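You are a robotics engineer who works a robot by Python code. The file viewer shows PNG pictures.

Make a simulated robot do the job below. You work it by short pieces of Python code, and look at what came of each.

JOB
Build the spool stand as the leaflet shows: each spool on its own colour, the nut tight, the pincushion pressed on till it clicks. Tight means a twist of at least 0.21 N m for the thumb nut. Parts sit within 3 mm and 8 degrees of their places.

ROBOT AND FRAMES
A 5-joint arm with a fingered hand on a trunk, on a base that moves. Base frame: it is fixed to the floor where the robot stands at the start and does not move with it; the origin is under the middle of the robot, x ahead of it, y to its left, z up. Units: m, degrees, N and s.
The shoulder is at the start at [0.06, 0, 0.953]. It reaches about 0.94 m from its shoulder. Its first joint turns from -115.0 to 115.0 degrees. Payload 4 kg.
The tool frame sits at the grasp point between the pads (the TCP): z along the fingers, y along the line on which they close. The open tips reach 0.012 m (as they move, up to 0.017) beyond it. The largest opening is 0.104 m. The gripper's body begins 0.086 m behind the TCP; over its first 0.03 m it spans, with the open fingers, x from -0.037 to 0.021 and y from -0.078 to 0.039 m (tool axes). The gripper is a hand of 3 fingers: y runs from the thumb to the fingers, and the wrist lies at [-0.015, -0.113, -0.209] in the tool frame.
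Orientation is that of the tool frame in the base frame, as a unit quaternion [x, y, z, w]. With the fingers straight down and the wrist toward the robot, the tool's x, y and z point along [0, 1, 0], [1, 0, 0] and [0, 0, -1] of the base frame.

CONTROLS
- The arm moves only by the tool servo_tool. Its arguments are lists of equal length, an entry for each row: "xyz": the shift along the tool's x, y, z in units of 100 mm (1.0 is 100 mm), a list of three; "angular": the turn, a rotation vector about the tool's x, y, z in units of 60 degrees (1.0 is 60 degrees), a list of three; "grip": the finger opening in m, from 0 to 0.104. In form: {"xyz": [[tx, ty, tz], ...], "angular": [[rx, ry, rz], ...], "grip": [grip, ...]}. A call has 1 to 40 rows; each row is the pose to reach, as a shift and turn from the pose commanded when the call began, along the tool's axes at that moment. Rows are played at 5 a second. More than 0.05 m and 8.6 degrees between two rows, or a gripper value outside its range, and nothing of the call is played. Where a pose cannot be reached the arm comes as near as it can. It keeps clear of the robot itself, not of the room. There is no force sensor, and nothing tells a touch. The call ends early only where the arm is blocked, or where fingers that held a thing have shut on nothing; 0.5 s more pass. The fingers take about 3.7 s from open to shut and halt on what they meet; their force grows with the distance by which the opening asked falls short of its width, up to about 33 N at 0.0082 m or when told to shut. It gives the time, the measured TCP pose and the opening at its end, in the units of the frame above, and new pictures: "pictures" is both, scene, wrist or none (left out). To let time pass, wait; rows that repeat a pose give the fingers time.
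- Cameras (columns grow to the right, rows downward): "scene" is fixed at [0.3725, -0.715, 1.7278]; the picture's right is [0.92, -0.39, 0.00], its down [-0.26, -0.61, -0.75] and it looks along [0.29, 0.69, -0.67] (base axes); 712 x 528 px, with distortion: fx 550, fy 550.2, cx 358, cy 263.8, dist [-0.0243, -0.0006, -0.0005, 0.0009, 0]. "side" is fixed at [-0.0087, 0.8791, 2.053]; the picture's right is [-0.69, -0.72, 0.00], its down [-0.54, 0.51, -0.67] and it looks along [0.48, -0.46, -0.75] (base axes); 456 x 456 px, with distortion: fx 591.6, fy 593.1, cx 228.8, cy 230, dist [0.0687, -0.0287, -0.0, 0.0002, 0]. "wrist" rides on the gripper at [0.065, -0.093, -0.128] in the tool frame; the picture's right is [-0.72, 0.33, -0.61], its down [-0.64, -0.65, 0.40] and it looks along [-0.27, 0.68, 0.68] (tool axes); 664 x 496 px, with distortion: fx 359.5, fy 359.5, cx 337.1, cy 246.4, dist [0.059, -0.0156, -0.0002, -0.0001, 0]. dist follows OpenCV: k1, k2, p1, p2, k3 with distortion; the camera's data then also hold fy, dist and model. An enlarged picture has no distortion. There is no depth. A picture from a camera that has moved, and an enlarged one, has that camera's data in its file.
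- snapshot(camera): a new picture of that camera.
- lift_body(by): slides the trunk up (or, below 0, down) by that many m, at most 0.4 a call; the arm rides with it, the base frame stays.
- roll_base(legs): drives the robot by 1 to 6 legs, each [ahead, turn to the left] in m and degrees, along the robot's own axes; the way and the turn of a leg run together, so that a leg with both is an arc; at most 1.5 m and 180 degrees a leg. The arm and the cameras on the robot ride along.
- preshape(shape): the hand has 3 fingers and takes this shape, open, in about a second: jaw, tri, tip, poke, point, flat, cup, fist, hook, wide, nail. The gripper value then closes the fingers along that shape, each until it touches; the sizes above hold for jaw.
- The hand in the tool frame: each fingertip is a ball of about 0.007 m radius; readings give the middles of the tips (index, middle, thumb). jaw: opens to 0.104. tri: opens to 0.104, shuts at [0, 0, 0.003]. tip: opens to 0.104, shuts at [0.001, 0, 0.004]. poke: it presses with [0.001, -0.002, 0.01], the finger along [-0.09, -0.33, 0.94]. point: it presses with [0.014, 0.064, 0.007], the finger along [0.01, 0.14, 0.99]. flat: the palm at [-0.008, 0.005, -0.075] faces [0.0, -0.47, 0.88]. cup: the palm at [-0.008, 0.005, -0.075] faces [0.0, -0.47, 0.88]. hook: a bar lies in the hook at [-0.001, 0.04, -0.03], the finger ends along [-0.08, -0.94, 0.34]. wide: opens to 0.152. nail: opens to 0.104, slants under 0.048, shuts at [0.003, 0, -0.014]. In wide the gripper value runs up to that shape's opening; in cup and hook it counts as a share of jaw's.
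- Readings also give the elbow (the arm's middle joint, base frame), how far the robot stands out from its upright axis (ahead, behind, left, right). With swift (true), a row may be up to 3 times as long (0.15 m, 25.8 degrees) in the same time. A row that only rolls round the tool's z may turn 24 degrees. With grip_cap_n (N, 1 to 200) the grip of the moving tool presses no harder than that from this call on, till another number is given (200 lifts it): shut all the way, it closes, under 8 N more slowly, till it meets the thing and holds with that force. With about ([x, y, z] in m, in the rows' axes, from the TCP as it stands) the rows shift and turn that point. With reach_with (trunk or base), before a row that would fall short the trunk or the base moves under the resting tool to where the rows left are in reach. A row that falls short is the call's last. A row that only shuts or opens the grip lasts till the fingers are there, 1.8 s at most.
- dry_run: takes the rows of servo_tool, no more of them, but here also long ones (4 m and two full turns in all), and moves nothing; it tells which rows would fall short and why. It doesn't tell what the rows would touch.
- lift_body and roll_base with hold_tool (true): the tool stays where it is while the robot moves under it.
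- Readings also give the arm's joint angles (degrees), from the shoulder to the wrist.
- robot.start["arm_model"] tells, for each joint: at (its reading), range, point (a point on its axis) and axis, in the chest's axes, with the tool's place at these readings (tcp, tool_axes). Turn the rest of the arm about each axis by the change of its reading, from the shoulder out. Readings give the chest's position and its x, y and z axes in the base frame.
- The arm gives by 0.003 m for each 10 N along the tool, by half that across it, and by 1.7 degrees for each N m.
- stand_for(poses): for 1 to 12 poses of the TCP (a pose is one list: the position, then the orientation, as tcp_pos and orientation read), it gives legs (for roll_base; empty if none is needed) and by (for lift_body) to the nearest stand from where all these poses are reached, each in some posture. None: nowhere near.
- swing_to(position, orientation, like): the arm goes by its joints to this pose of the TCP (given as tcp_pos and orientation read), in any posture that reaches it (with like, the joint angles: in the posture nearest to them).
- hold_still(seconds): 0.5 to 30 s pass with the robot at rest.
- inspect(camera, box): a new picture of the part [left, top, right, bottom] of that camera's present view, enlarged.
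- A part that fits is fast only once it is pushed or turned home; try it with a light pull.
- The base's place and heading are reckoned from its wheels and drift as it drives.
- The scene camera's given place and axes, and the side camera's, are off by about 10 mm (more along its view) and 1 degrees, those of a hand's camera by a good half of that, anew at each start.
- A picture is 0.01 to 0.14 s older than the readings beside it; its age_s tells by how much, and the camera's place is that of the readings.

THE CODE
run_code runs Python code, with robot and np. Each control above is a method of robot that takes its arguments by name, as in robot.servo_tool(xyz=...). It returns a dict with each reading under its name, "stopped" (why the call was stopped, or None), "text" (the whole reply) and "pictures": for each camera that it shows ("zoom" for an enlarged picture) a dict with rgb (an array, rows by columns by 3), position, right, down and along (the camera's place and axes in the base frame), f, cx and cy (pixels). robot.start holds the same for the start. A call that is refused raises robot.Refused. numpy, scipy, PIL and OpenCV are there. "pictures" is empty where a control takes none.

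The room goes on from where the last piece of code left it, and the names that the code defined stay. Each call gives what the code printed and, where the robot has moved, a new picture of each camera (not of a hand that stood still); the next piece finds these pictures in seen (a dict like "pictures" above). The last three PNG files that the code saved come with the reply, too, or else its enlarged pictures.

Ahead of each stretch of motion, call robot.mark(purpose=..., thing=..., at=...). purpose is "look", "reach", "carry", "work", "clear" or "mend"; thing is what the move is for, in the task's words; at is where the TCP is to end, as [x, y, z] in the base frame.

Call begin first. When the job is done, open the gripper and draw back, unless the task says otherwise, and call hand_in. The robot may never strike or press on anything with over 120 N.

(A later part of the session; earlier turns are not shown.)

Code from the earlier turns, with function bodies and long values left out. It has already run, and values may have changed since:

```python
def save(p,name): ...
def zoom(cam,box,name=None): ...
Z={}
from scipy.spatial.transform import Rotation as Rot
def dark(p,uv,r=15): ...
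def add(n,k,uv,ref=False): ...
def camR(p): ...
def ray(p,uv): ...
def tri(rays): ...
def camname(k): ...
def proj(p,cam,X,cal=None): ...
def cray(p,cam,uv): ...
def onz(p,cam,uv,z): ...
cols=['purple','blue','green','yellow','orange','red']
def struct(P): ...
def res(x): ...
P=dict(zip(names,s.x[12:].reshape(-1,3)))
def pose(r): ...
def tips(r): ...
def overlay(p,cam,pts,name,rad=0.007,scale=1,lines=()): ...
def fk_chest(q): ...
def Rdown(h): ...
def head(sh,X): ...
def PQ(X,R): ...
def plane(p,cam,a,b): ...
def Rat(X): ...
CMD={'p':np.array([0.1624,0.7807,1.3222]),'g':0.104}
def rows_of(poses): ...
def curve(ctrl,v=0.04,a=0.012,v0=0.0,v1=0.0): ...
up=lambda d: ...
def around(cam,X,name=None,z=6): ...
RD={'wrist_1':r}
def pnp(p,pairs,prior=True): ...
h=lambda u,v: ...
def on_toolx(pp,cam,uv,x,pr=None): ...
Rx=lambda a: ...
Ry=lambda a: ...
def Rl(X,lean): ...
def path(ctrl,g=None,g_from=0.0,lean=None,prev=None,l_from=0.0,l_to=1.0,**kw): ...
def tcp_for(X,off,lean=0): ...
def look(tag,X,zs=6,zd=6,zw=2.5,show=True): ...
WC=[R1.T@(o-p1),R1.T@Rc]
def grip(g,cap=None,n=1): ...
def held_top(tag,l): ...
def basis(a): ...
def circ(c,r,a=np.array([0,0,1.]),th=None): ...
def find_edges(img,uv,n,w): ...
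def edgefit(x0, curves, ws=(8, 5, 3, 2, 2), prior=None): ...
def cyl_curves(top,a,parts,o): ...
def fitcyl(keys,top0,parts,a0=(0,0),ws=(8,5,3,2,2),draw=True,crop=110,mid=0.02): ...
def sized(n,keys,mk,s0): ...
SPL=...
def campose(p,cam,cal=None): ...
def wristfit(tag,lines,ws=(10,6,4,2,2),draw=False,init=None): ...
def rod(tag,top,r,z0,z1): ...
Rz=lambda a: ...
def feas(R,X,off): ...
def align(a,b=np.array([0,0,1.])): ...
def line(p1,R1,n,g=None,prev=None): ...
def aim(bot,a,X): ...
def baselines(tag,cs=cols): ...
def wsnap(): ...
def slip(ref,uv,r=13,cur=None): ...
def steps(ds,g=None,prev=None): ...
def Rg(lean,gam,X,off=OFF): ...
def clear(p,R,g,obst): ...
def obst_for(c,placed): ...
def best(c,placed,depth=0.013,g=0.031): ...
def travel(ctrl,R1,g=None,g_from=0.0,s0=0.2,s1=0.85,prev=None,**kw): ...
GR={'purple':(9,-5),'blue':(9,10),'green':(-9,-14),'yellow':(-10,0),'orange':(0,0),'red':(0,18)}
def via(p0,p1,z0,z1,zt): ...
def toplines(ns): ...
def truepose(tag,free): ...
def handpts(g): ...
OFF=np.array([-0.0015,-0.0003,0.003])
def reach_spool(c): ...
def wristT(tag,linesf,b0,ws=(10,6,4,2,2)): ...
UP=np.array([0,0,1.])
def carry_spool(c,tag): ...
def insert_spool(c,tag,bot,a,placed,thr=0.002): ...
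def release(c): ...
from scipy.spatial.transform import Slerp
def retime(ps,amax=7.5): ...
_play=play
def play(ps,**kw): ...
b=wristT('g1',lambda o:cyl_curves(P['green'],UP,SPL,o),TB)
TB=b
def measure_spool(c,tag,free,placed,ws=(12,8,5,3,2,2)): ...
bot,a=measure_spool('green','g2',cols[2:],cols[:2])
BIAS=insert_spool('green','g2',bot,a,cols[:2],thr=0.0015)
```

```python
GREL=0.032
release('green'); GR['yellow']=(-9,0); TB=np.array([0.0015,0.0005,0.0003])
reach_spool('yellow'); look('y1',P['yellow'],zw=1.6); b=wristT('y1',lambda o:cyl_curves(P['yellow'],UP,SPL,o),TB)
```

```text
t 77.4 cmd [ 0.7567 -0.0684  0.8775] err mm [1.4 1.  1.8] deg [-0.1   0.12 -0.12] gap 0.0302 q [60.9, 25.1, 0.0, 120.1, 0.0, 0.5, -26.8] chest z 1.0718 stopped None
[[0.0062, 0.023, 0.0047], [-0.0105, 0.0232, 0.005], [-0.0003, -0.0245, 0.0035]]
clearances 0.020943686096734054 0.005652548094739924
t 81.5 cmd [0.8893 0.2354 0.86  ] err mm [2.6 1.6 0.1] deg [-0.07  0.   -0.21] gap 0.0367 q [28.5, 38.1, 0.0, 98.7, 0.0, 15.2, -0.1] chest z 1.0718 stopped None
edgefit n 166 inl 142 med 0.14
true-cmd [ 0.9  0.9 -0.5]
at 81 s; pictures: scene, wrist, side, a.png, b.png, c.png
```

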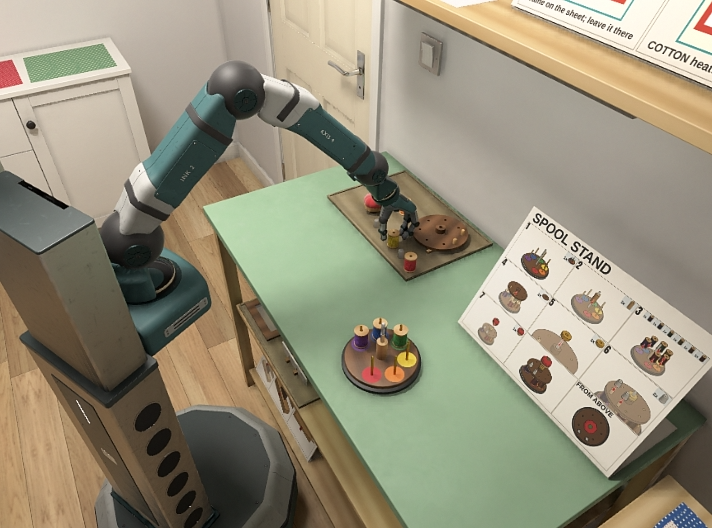

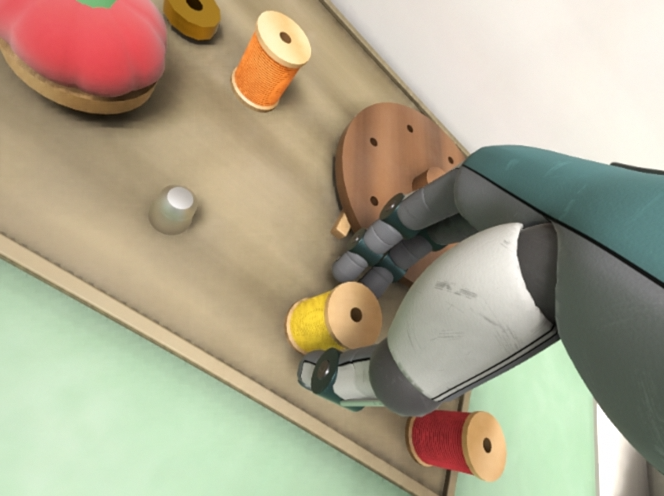

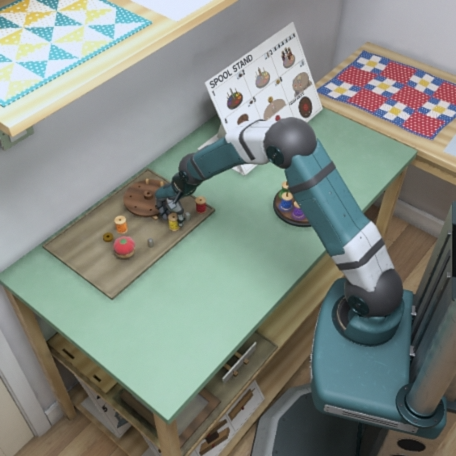

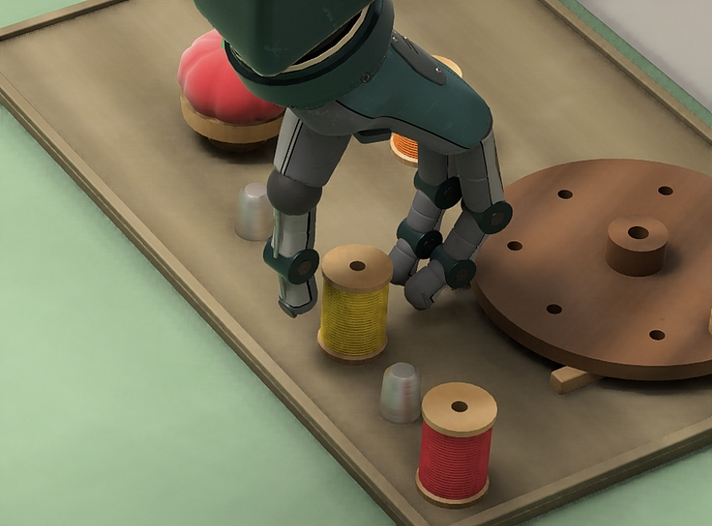

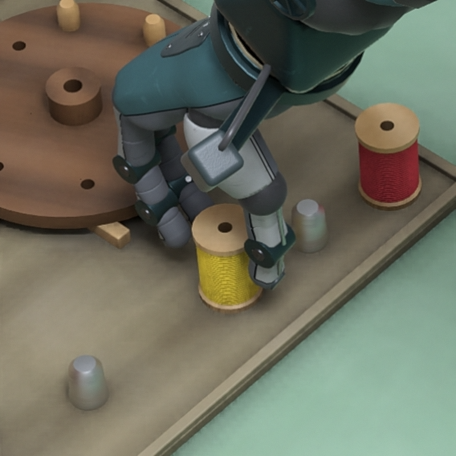

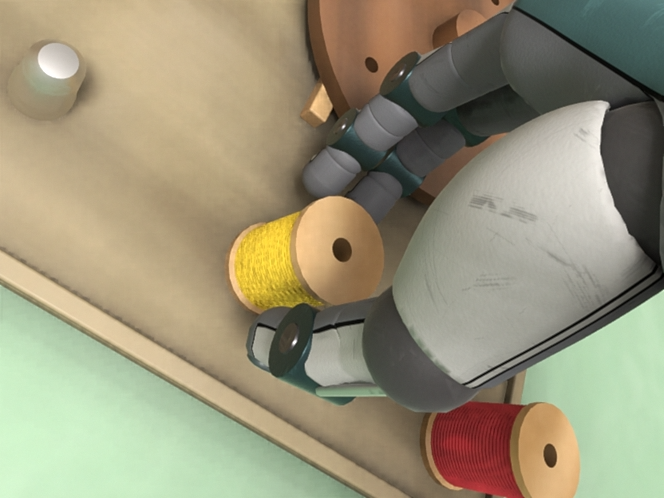

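```python
TB=b
carry_spool('yellow','y2')
bot,a=measure_spool('yellow','y2',cols[3:],cols[:3])
```

```text
t 82.8 cmd [0.8893 0.2354 0.86  ] err mm [2.6 1.7 0.5] deg [-0.07  0.   -0.21] gap 0.0196 q [28.5, 38.1, 0.0, 98.7, 0.0, 15.2, -0.1] chest z 1.0718 stopped None
[[0.0056, 0.0136, 0.0041], [-0.011, 0.0176, 0.0043], [0.0005, -0.0185, 0.0029]]
hand-post 0.01892079336504797
t 86.8 cmd [ 0.752  -0.1161  0.9376] err mm [ 3.3  0.4 -0.6] deg [ 0.19 -0.02 -0.36] gap 0.0195 q [67.6, 22.8, 0.0, 109.3, 0.0, 20.0, 0.1] chest z 1.0718 stopped None
[[0.0072, 0.0138, 0.0042], [-0.011, 0.0176, 0.0043], [-0.0003, -0.0176, 0.0018]]
edgefit n 774 inl 612 med 0.25
wrist shift mm [-0.9 -0.4 -2.1] deg [ 0.22 -0.16 -0.19]
edgefit n 471 inl 364 med 0.25
axis [ 0.0646 -0.0491  0.9967] bot-pin mm [-5.2 -1.9  6.8]
at 87 s; pictures: scene, wrist, side, b.png, c.png, fit.png
```

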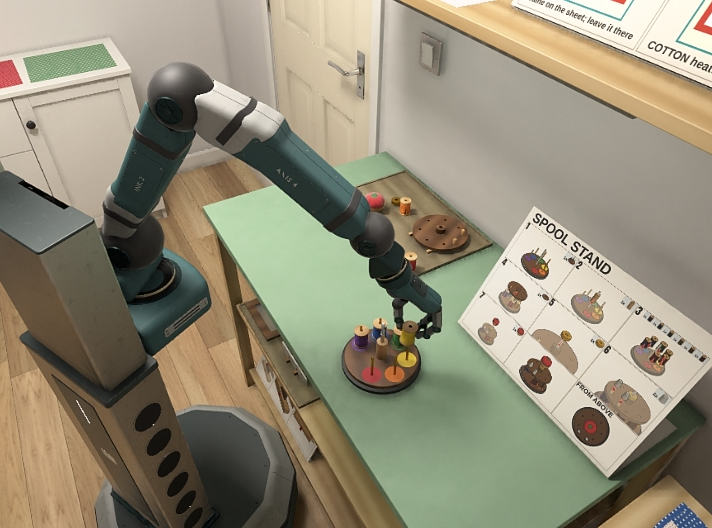

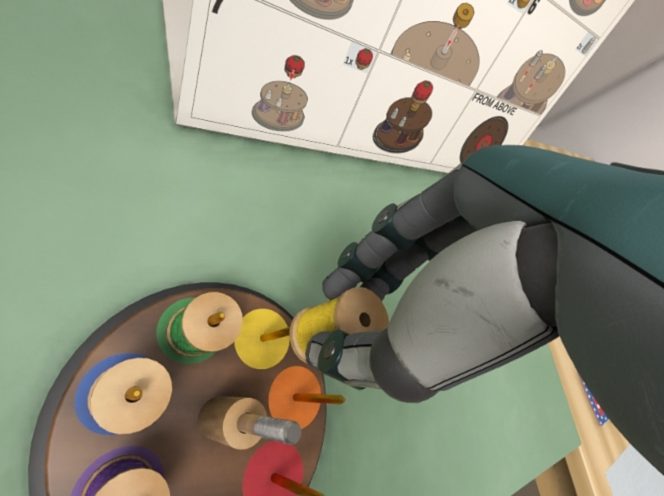

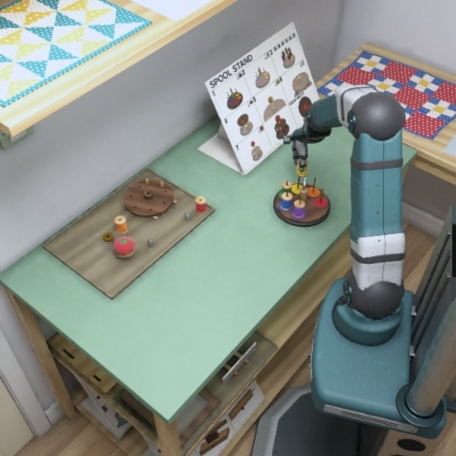

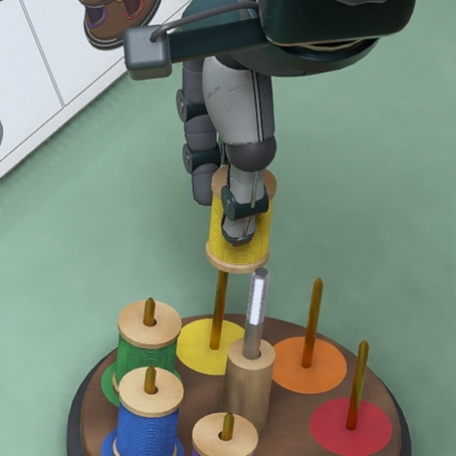

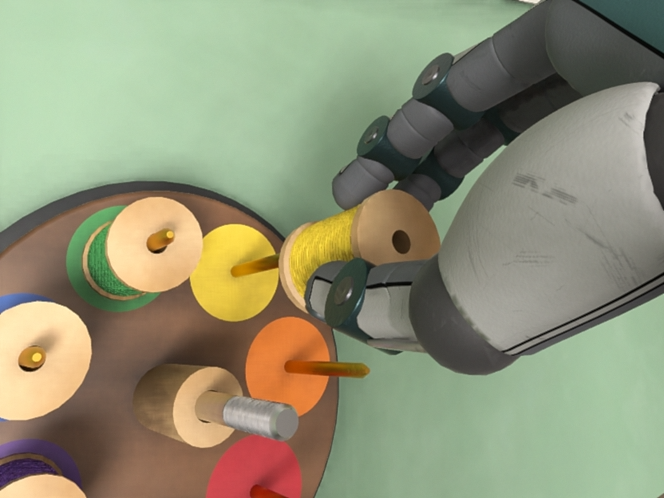

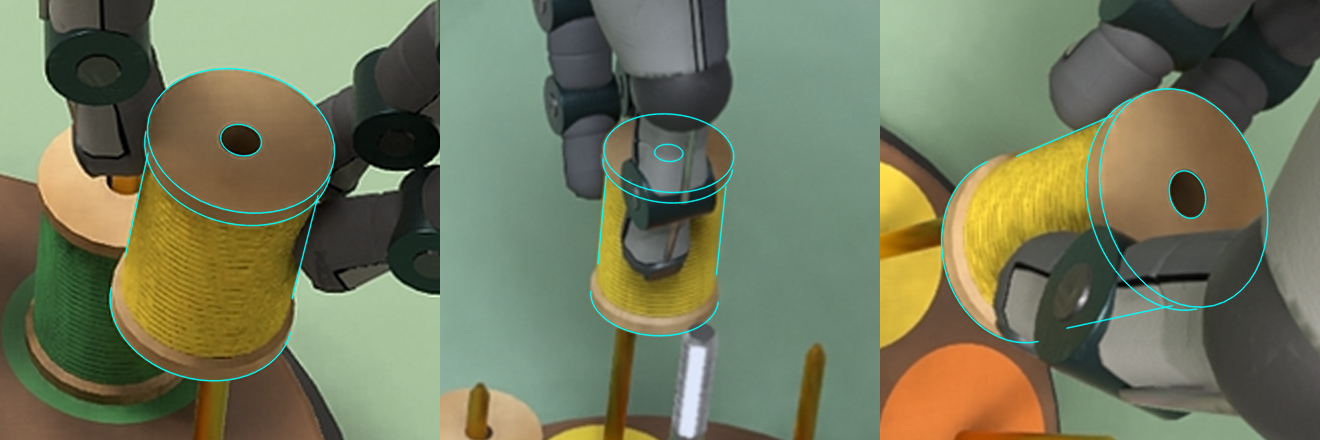

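```python
BIAS=insert_spool('yellow','y2',bot,a,cols[:3],thr=0.0015)
```

```text
bias [-1.2  2.1 -1.3]
gap left 0.001 clear 0.004256403375196619
t 88.4 cmd [ 0.7551 -0.1125  0.9231] err mm [1.5 0.5 0.9] deg [0.01 0.3  0.09] gap 0.0195 q [67.1, 22.4, 0.0, 114.0, 0.0, 10.9, 0.1] chest z 1.0718 stopped None
slip px 0 0 0.99
t 90.1 cmd [ 0.7551 -0.1125  0.8753] err mm [1.7 0.  0.4] deg [-0.04  0.14 -0.06] gap 0.0195 q [67.2, 28.2, 0.0, 114.9, 0.0, 4.3, 0.0] chest z 1.0718 stopped None
slip px -1 -1 0.95
at 90 s; pictures: scene, wrist, side, a.png, b.png, c.png
```

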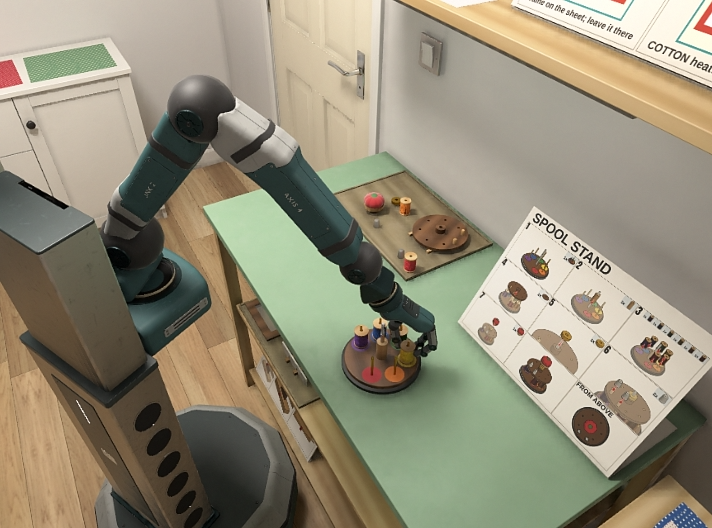

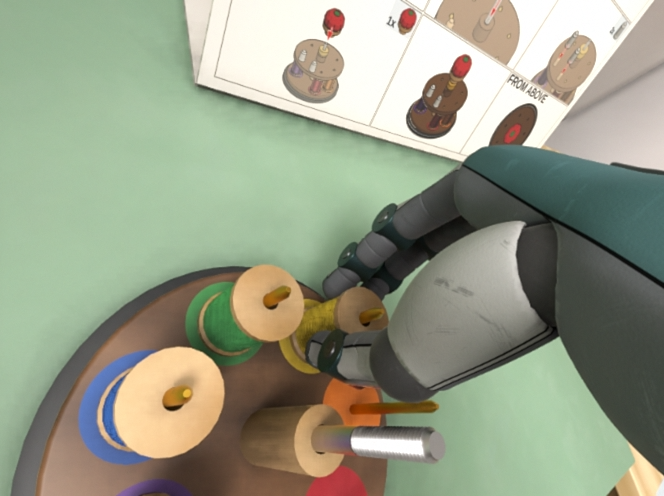

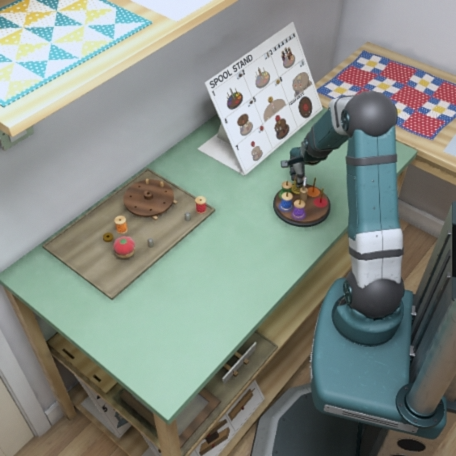

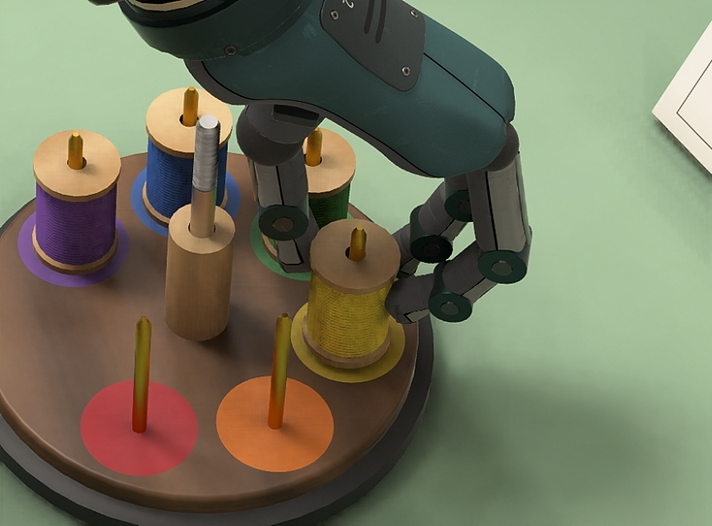

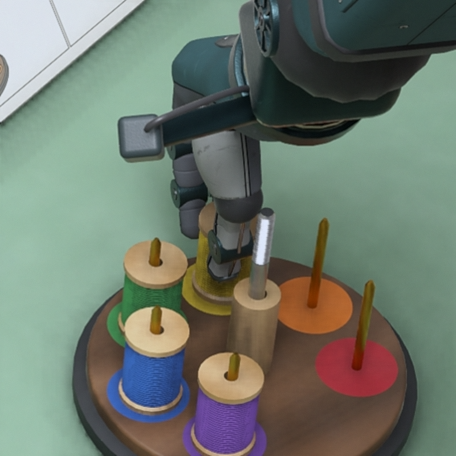

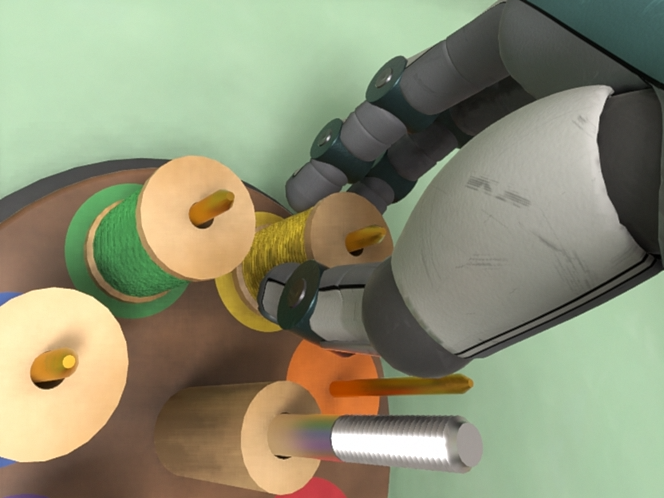

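```python
release('yellow'); TB=np.array([0.002,0.0002,0.0])
reach_spool('orange'); look('o1',P['orange'],zw=1.6,show=False); b=wristT('o1',lambda o:cyl_curves(P['orange'],UP,SPL,o),TB)
Z['wrist_nut']=zoom('wrist',[100,120,330,300],'a.png'); Z['scene_cush']=around('scene',P['cush'],'b.png'); save(Z['side_o1'],'c.png')
```

```text
t 91.0 cmd [ 0.7551 -0.1125  0.8753] err mm [ 1.6 -0.1  0.7] deg [ 0.11  0.35 -0.06] gap 0.0326 q [67.2, 28.2, 0.0, 114.9, 0.0, 4.2, 0.0] chest z 1.0718 stopped None
[[0.0063, 0.0227, 0.0048], [-0.0114, 0.0233, 0.0041], [0.0002, -0.0253, 0.0031]]
clearances 0.008759940295119565 0.0059685537702612755
t 96.7 cmd [0.979  0.3479 0.8604] err mm [ 2.4 -1.1  0.3] deg [0.07 0.09 0.19] gap 0.0385 q [20.0, 49.7, 0.0, 79.1, 0.0, 14.1, 0.2] chest z 1.0718 stopped None
edgefit n 181 inl 171 med 0.19
true-cmd [ 1.9 -1.1  0.2]
at 97 s; pictures: scene, wrist, side, a.png, b.png, c.png
```

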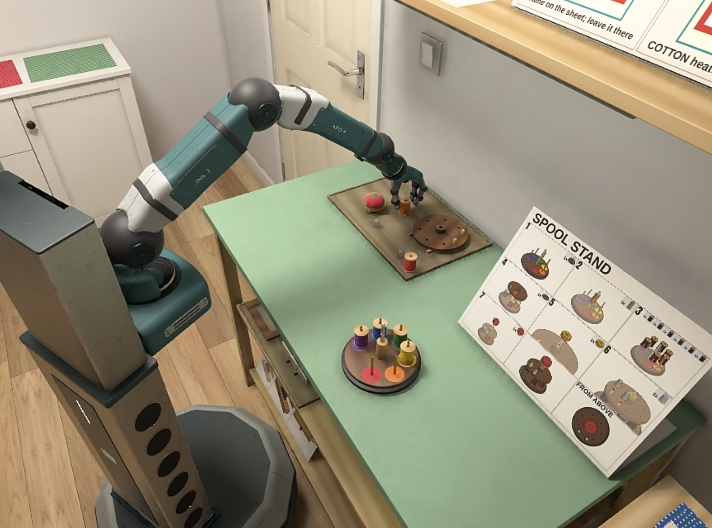

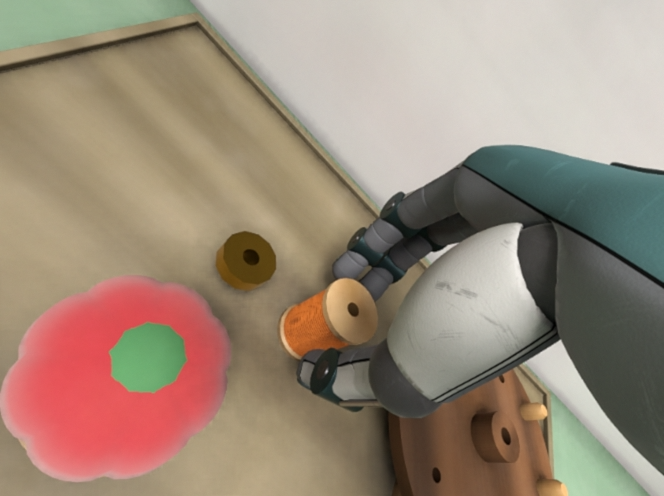

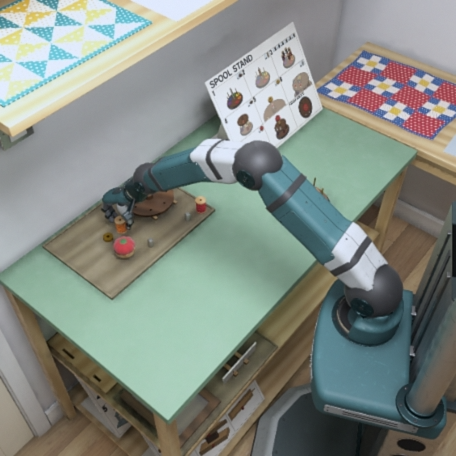

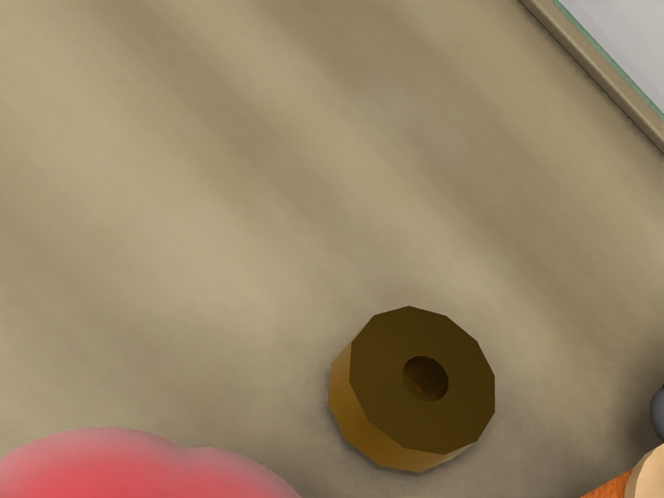

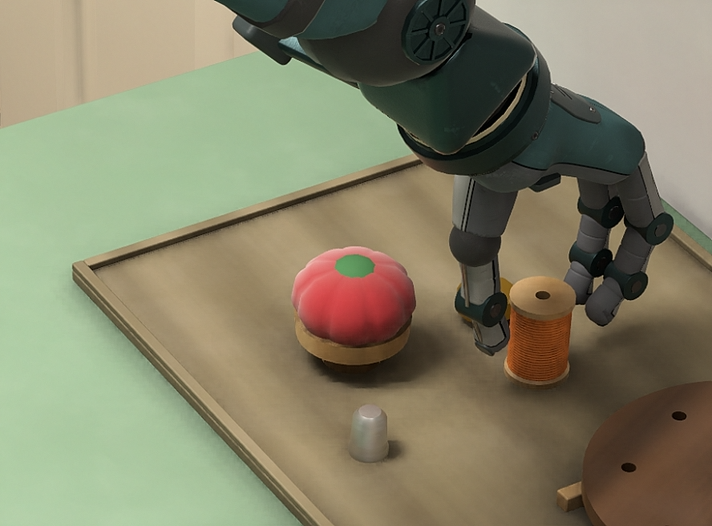

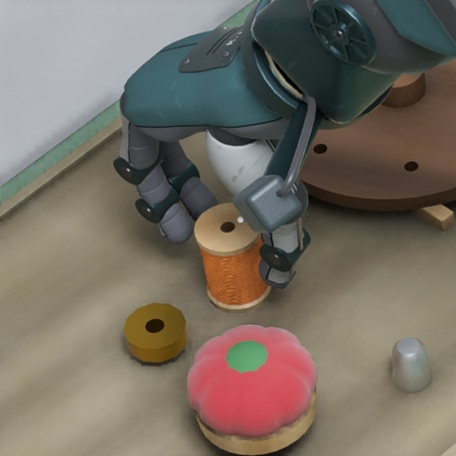

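```python
TB=b
def carry_spool(c,tag,z1=0.98,zt=1.003):
    off=CMD['R'].T@(P[c]-up(0.042)-CMD['p']-TB)
    X=np.r_[P['ft_'+c][:2],0.8995+0.008]-BIAS
    t,Rt=feas(CMD['R'],X,off)
    ps=travel(via(CMD['p'],t,0.915,z1,zt),Rt,g=0.0,a=0.009)
    for p,R,g in ps:
        b=p+R@off+BIAS
        assert b[2]>0.952 or np.hypot(*(b-P['post'])[:2])>0.04,b
    cl=min(clear(p+BIAS,R,0.022,[(P['post'],.004,.94)]) for p,R,g in ps); print('hand-post',cl); assert cl>0.008
    grip(0.0,10,n=2)
    robot.mark(purpose='carry',thing=c+' spool',at=(t-up(0.062)).tolist())
    r=play(ps); print(r['fingertips'])
    look(tag,X+up(0.012),zw=1.6)
BIAS=np.array([-0.0012,0.002,0.0])
carry_spool('orange','o2')
bot,a=measure_spool('orange','o2',cols[4:],cols[:4])
```

```text
hand-post 0.027971518260398148
t 98.4 cmd [0.979  0.3479 0.8604] err mm [ 2.4 -1.   0.2] deg [0.07 0.09 0.19] gap 0.0218 q [20.0, 49.7, 0.0, 79.2, 0.0, 14.1, 0.2] chest z 1.0718 stopped None
[[0.0061, 0.0175, 0.004], [-0.0109, 0.0151, 0.0017], [-0.0003, -0.0199, 0.0021]]
t 103.5 cmd [ 0.7122 -0.1401  0.9397] err mm [ 2.2 -0.8  2.6] deg [ 0.15 -0.05 -0.28] gap 0.0215 q [72.5, 16.9, 0.0, 120.4, 0.0, 5.8, -0.2] chest z 1.0718 stopped None
[[0.0055, 0.0175, 0.004], [-0.0109, 0.0151, 0.0017], [-0.0003, -0.0199, 0.0021]]
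edgefit n 797 inl 673 med 0.24
wrist shift mm [-0.6 -1.9  1.8] deg [ 0.06 -0.03 -0.35]
edgefit n 497 inl 404 med 0.26
axis [0.0199 0.0066 0.9998] bot-pin mm [-0.6 -0.1 10.3]
at 104 s; pictures: scene, wrist, side, b.png, c.png, fit.png
```

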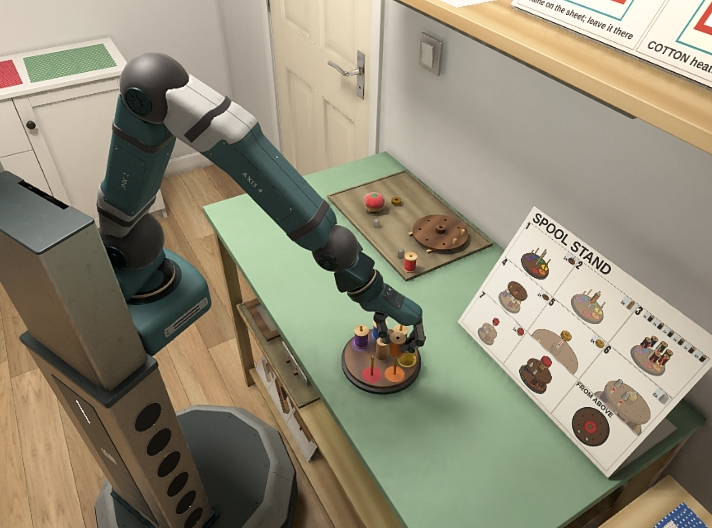

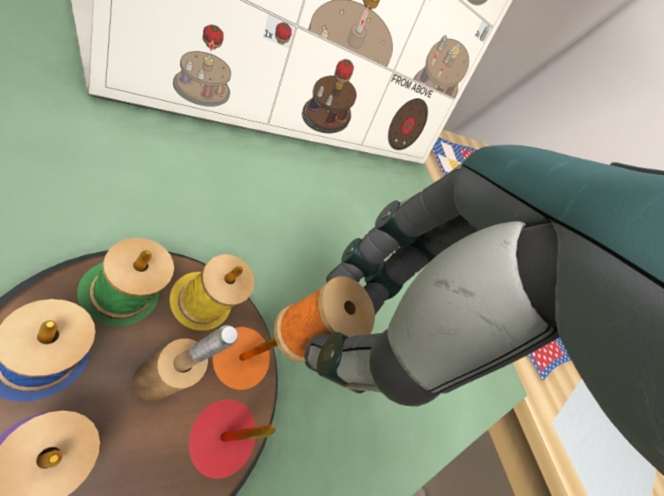

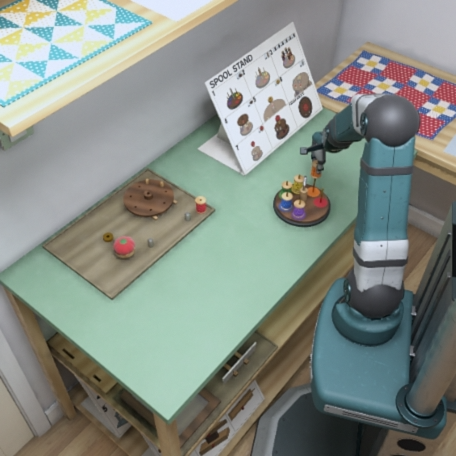

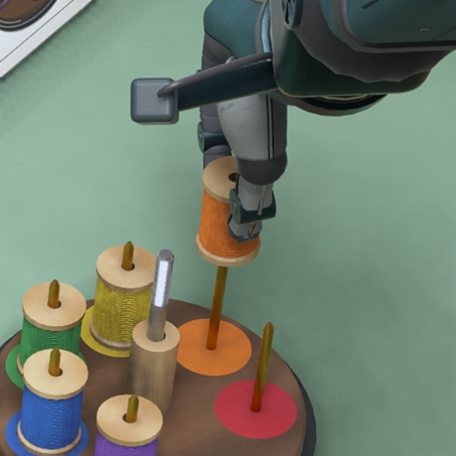

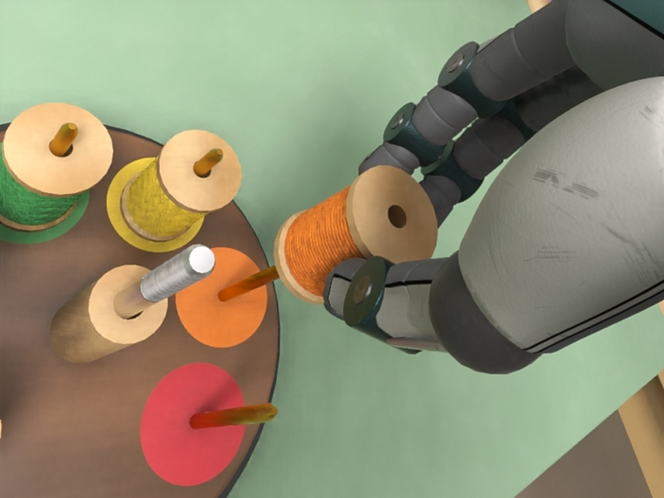

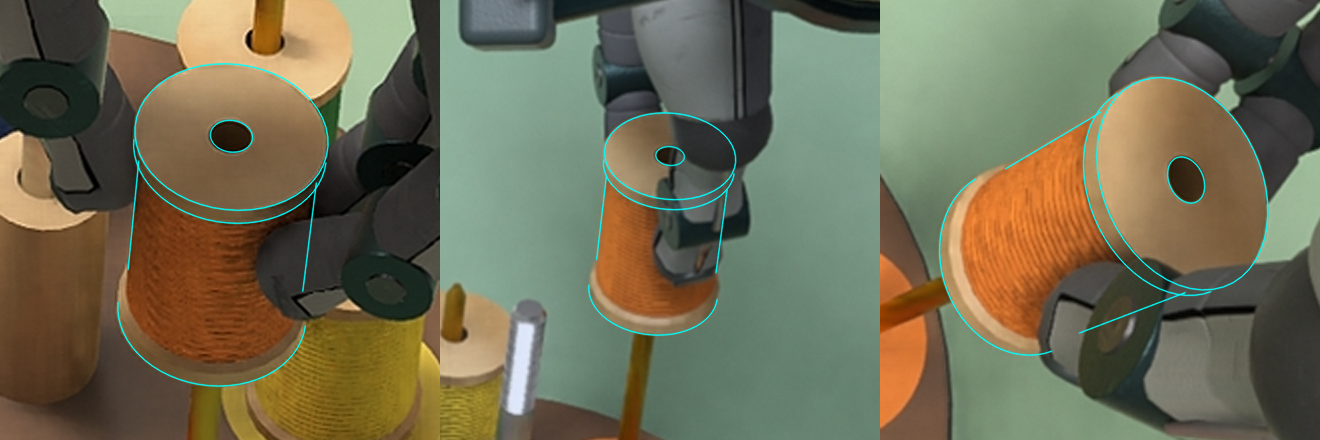

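```python
BIAS=insert_spool('orange','o2',bot,a,cols[:4],thr=0.0015)
```

```text
bias [-1.6 -0.   2. ]
gap left 0.001 clear 0.004616135657973598
t 105.1 cmd [ 0.7121 -0.1402  0.9214] err mm [ 1.5 -1.7  0.2] deg [ 0.02  0.08 -0.25] gap 0.0212 q [72.7, 19.0, 0.0, 121.9, 0.0, 1.5, 1.6] chest z 1.0718 stopped None
slip px 0 0 0.99
t 106.8 cmd [ 0.7121 -0.1402  0.8736] err mm [ 3.  -2.   1.5] deg [ 0.06 -0.02 -0.25] gap 0.0212 q [72.6, 25.5, 0.0, 122.4, 0.0, -5.5, 1.6] chest z 1.0718 stopped None
slip px 1 2 0.95
at 107 s; pictures: scene, wrist, side, a.png, b.png, c.png
```

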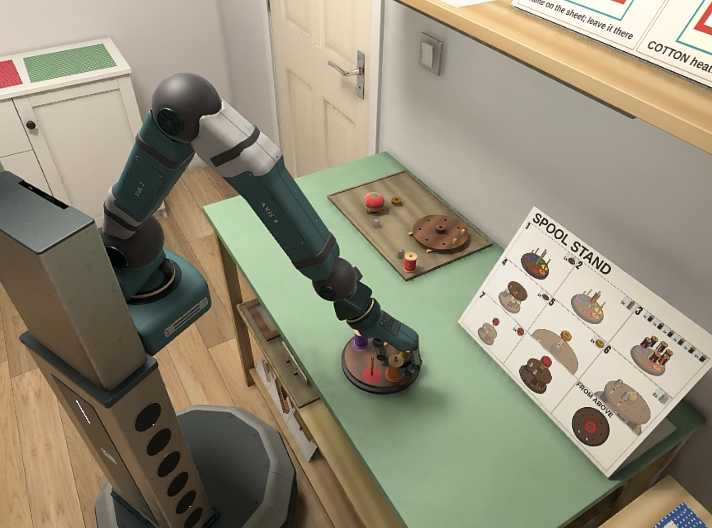

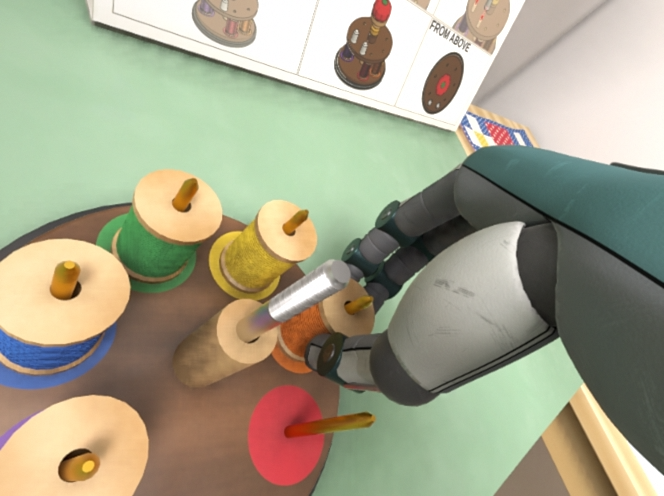

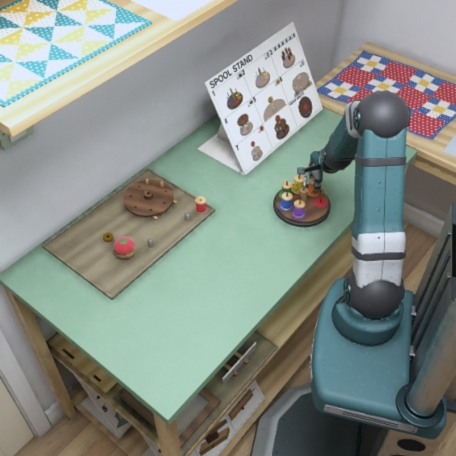

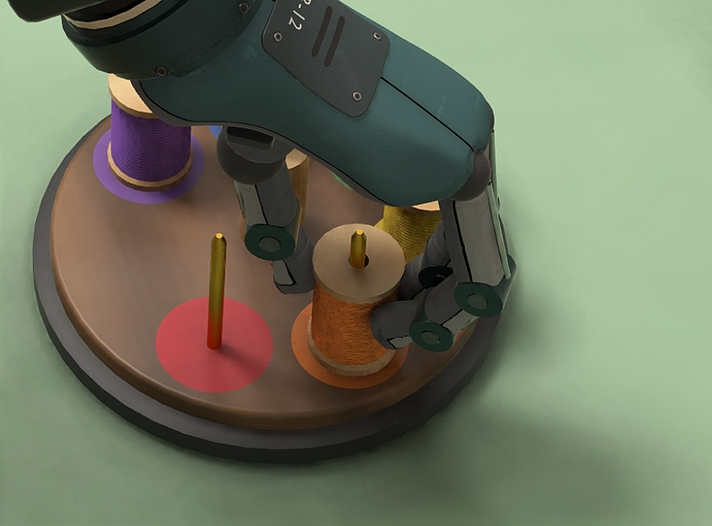

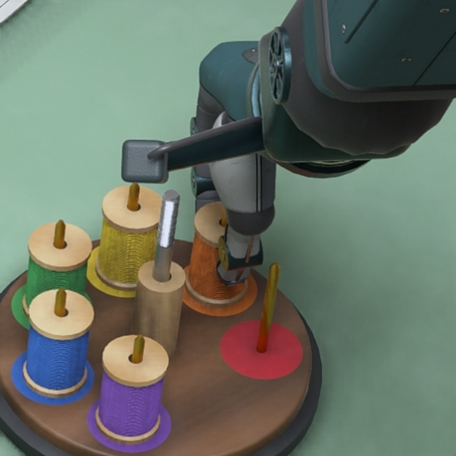

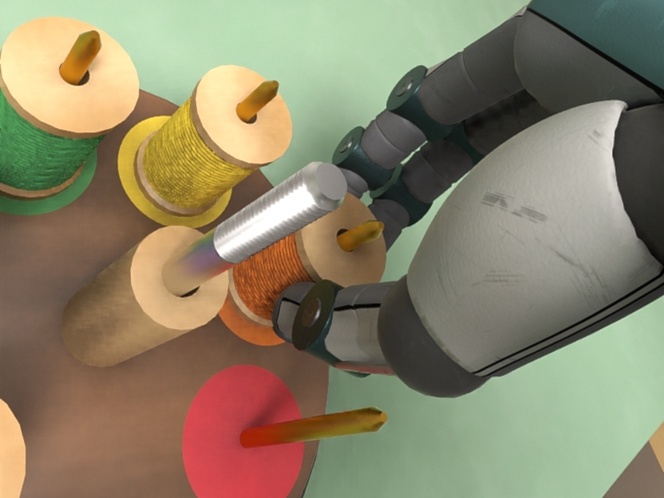

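```python
def reach_spool(c,z0=0.945,zt=0.985):
    t,Rt=Rg(*GR[c],P[c]-up(0.013)-TB,OFF)
    robot.mark(purpose='reach',thing=c+' spool',at=t.tolist())
    ps=travel(via(CMD['p'],t,z0,0.895,zt),Rt,g=0.039,g_from=0.3,s0=0.28,s1=0.8,a=0.008)
    left=cols[cols.index(c):]
    c1=min(clear(p+BIAS,R,g,[(P['post'],.004,.94)]) for p,R,g in ps[2:]); c2=min(clear(p+TB,R,g,[(P[k],.015,.8704) for k in left]+[(P['cush'],.03,.879),(P['th1'],.009,.85),(P['th2'],.009,.85)]) for p,R,g in ps)
    print('clearances',c1,c2); assert c2>0.003 and c1>0.008
    play(ps)
release('orange'); TB=np.array([0.001,0.0005,0.0]); GR['red']=(-2,18)
reach_spool('red',0.958,0.99); look('r1',P['red'],zw=1.6); b=wristT('r1',lambda o:cyl_curves(P['red'],UP,SPL,o),TB)
```

```text
t 107.9 cmd [ 0.7121 -0.1402  0.8736] err mm [ 2.9 -1.9  1.9] deg [ 0.06 -0.02 -0.25] gap 0.0315 q [72.6, 25.4, 0.0, 122.4, 0.0, -5.5, 1.6] chest z 1.0718 stopped None
[[0.0061, 0.0219, 0.0039], [-0.0111, 0.0224, 0.0039], [0.0002, -0.0247, 0.0035]]
clearances 0.026505362374724277 0.005926381466215289
t 111.9 cmd [0.8879 0.1377 0.8607] err mm [ 2.7 -1.7  0.6] deg [ 0.28 -0.07  0.01] gap 0.0383 q [39.7, 34.7, 0.0, 110.7, 0.0, -3.9, 29.6] chest z 1.0718 stopped None
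edgefit n 180 inl 161 med 0.23
true-cmd [1.2 0.3 0.3]
at 112 s; pictures: scene, wrist, side, a.png, b.png, c.png
```

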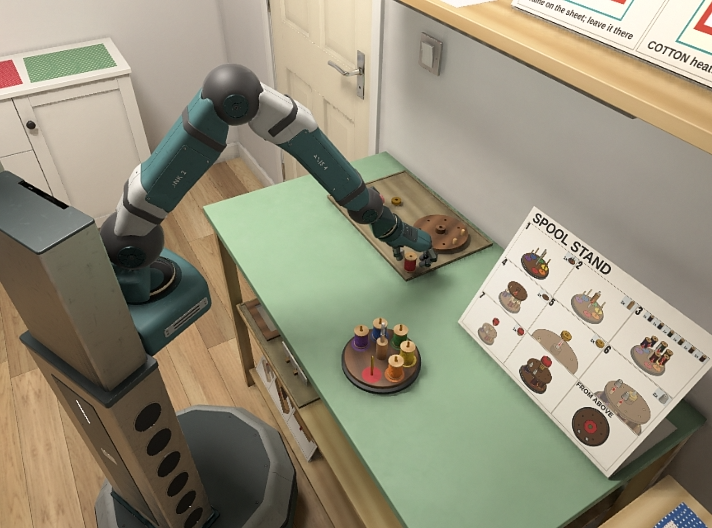

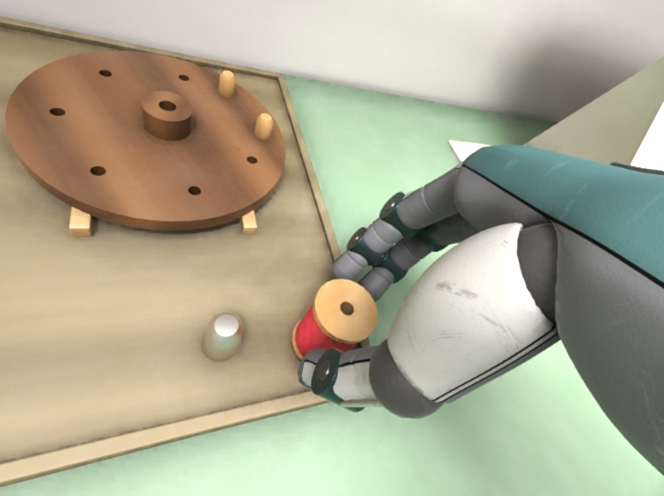

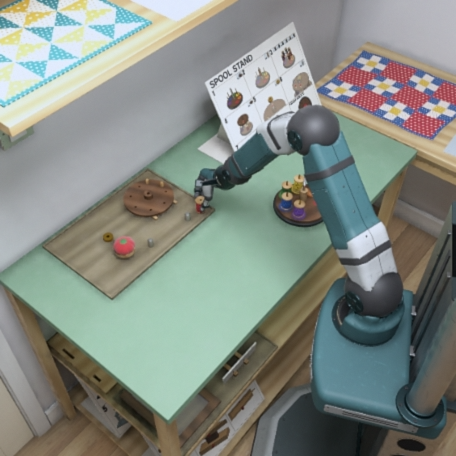

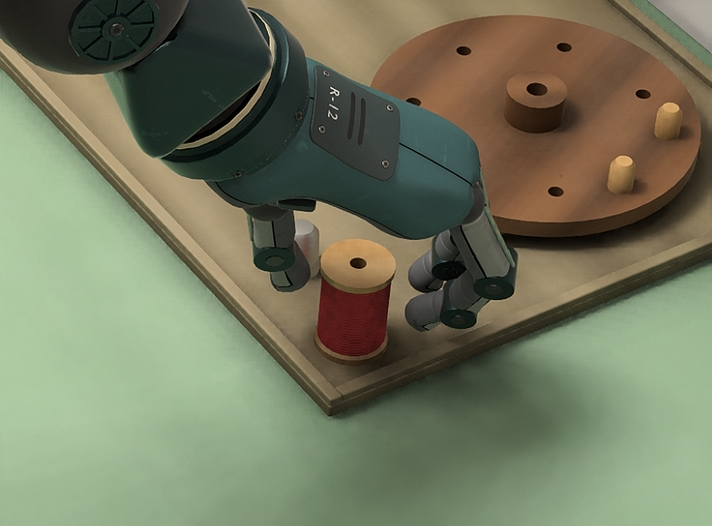

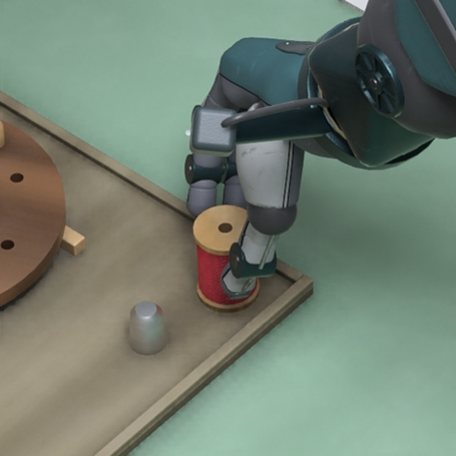

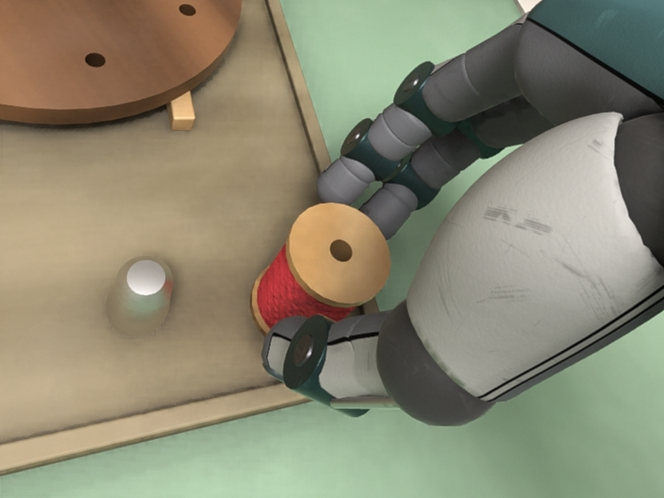

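```python
TB=b; BIAS=np.array([-0.001,0.001,0.001])
carry_spool('red','r2')
bot,a=measure_spool('red','r2',cols[5:],cols[:5])
```

```text
hand-post 0.036198555578169554
t 113.8 cmd [0.8879 0.1377 0.8607] err mm [ 2.4 -1.9  1.1] deg [ 0.28 -0.07  0.01] gap 0.023 q [39.7, 34.6, 0.0, 110.8, 0.0, -3.9, 29.6] chest z 1.0718 stopped None
[[0.0064, 0.0164, 0.0048], [-0.0113, 0.0166, 0.0032], [-0.0001, -0.0215, 0.0024]]
t 117.7 cmd [ 0.6704 -0.1237  0.9391] err mm [ 2.2 -0.4 -0. ] deg [ 0.    0.16 -0.12] gap 0.0209 q [76.0, 10.9, 0.0, 132.4, 0.0, -2.2, 29.9] chest z 1.0718 stopped None
[[0.0061, 0.0159, 0.0038], [-0.0109, 0.0158, 0.0042], [0.0012, -0.0204, 0.0028]]
edgefit n 830 inl 669 med 0.25
wrist shift mm [ 0.8  0.2 -1. ] deg [ 0.07  0.02 -0.01]
edgefit n 376 inl 284 med 0.26
axis [-0.003  -0.0408  0.9992] bot-pin mm [0.6 3.2 6.4]
at 118 s; pictures: scene, wrist, side, b.png, c.png, fit.png
```

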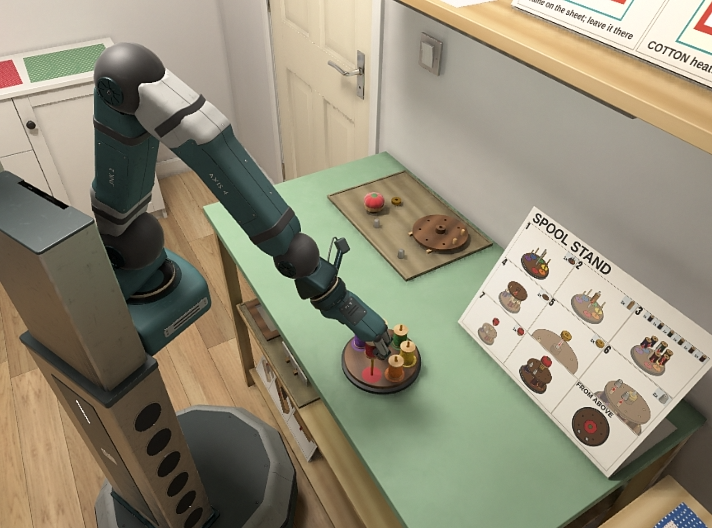

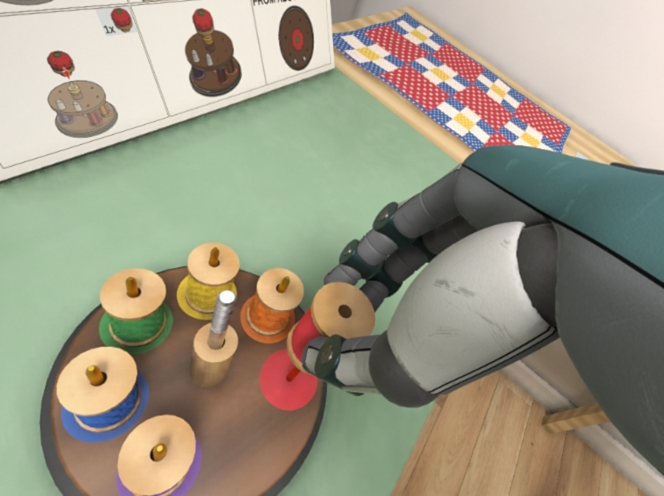

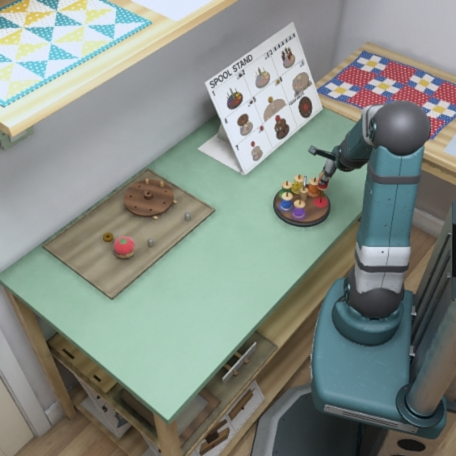

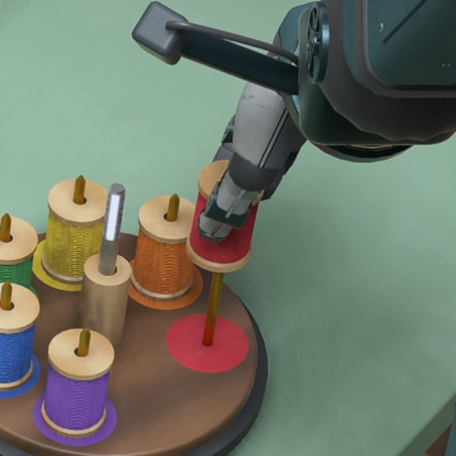

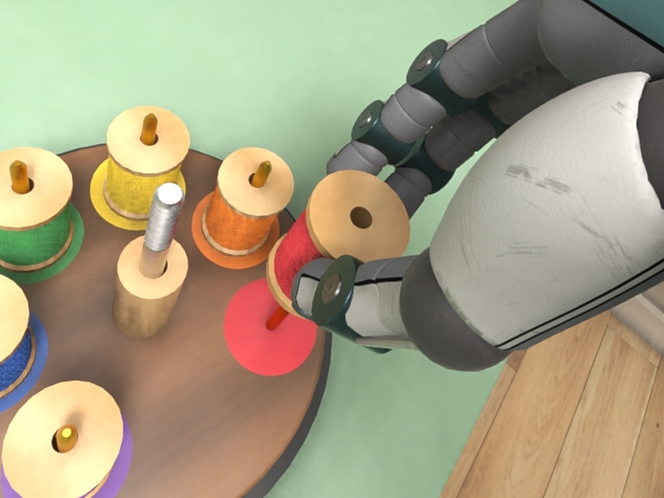

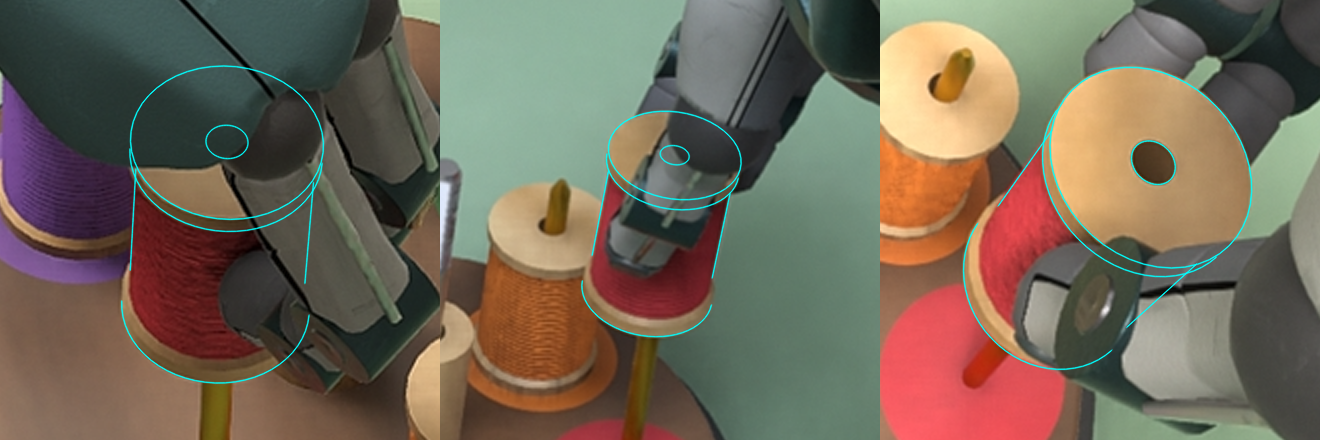

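```python
BIAS=insert_spool('red','r2',bot,a,cols[:5],thr=0.0015)
```

```text
bias [-0.1  1.1  0.1]
gap left 0.001 clear 0.0029060499696472305
t 119.2 cmd [ 0.6701 -0.1255  0.9249] err mm [ 1.7 -1.7  1.5] deg [ 0.4  -0.09 -0.17] gap 0.0208 q [76.1, 12.7, 0.0, 133.3, 0.0, -6.0, 26.7] chest z 1.0718 stopped None
slip px 0 0 1.0
t 121.0 cmd [ 0.6701 -0.1255  0.8771] err mm [ 1.7 -0.8  1.1] deg [ 0.29 -0.11 -0.19] gap 0.0212 q [76.2, 20.4, 0.0, 134.0, 0.0, -14.5, 26.7] chest z 1.0719 stopped None
slip px 0 -3 0.97
at 121 s; pictures: scene, wrist, side, a.png, b.png, c.png
```

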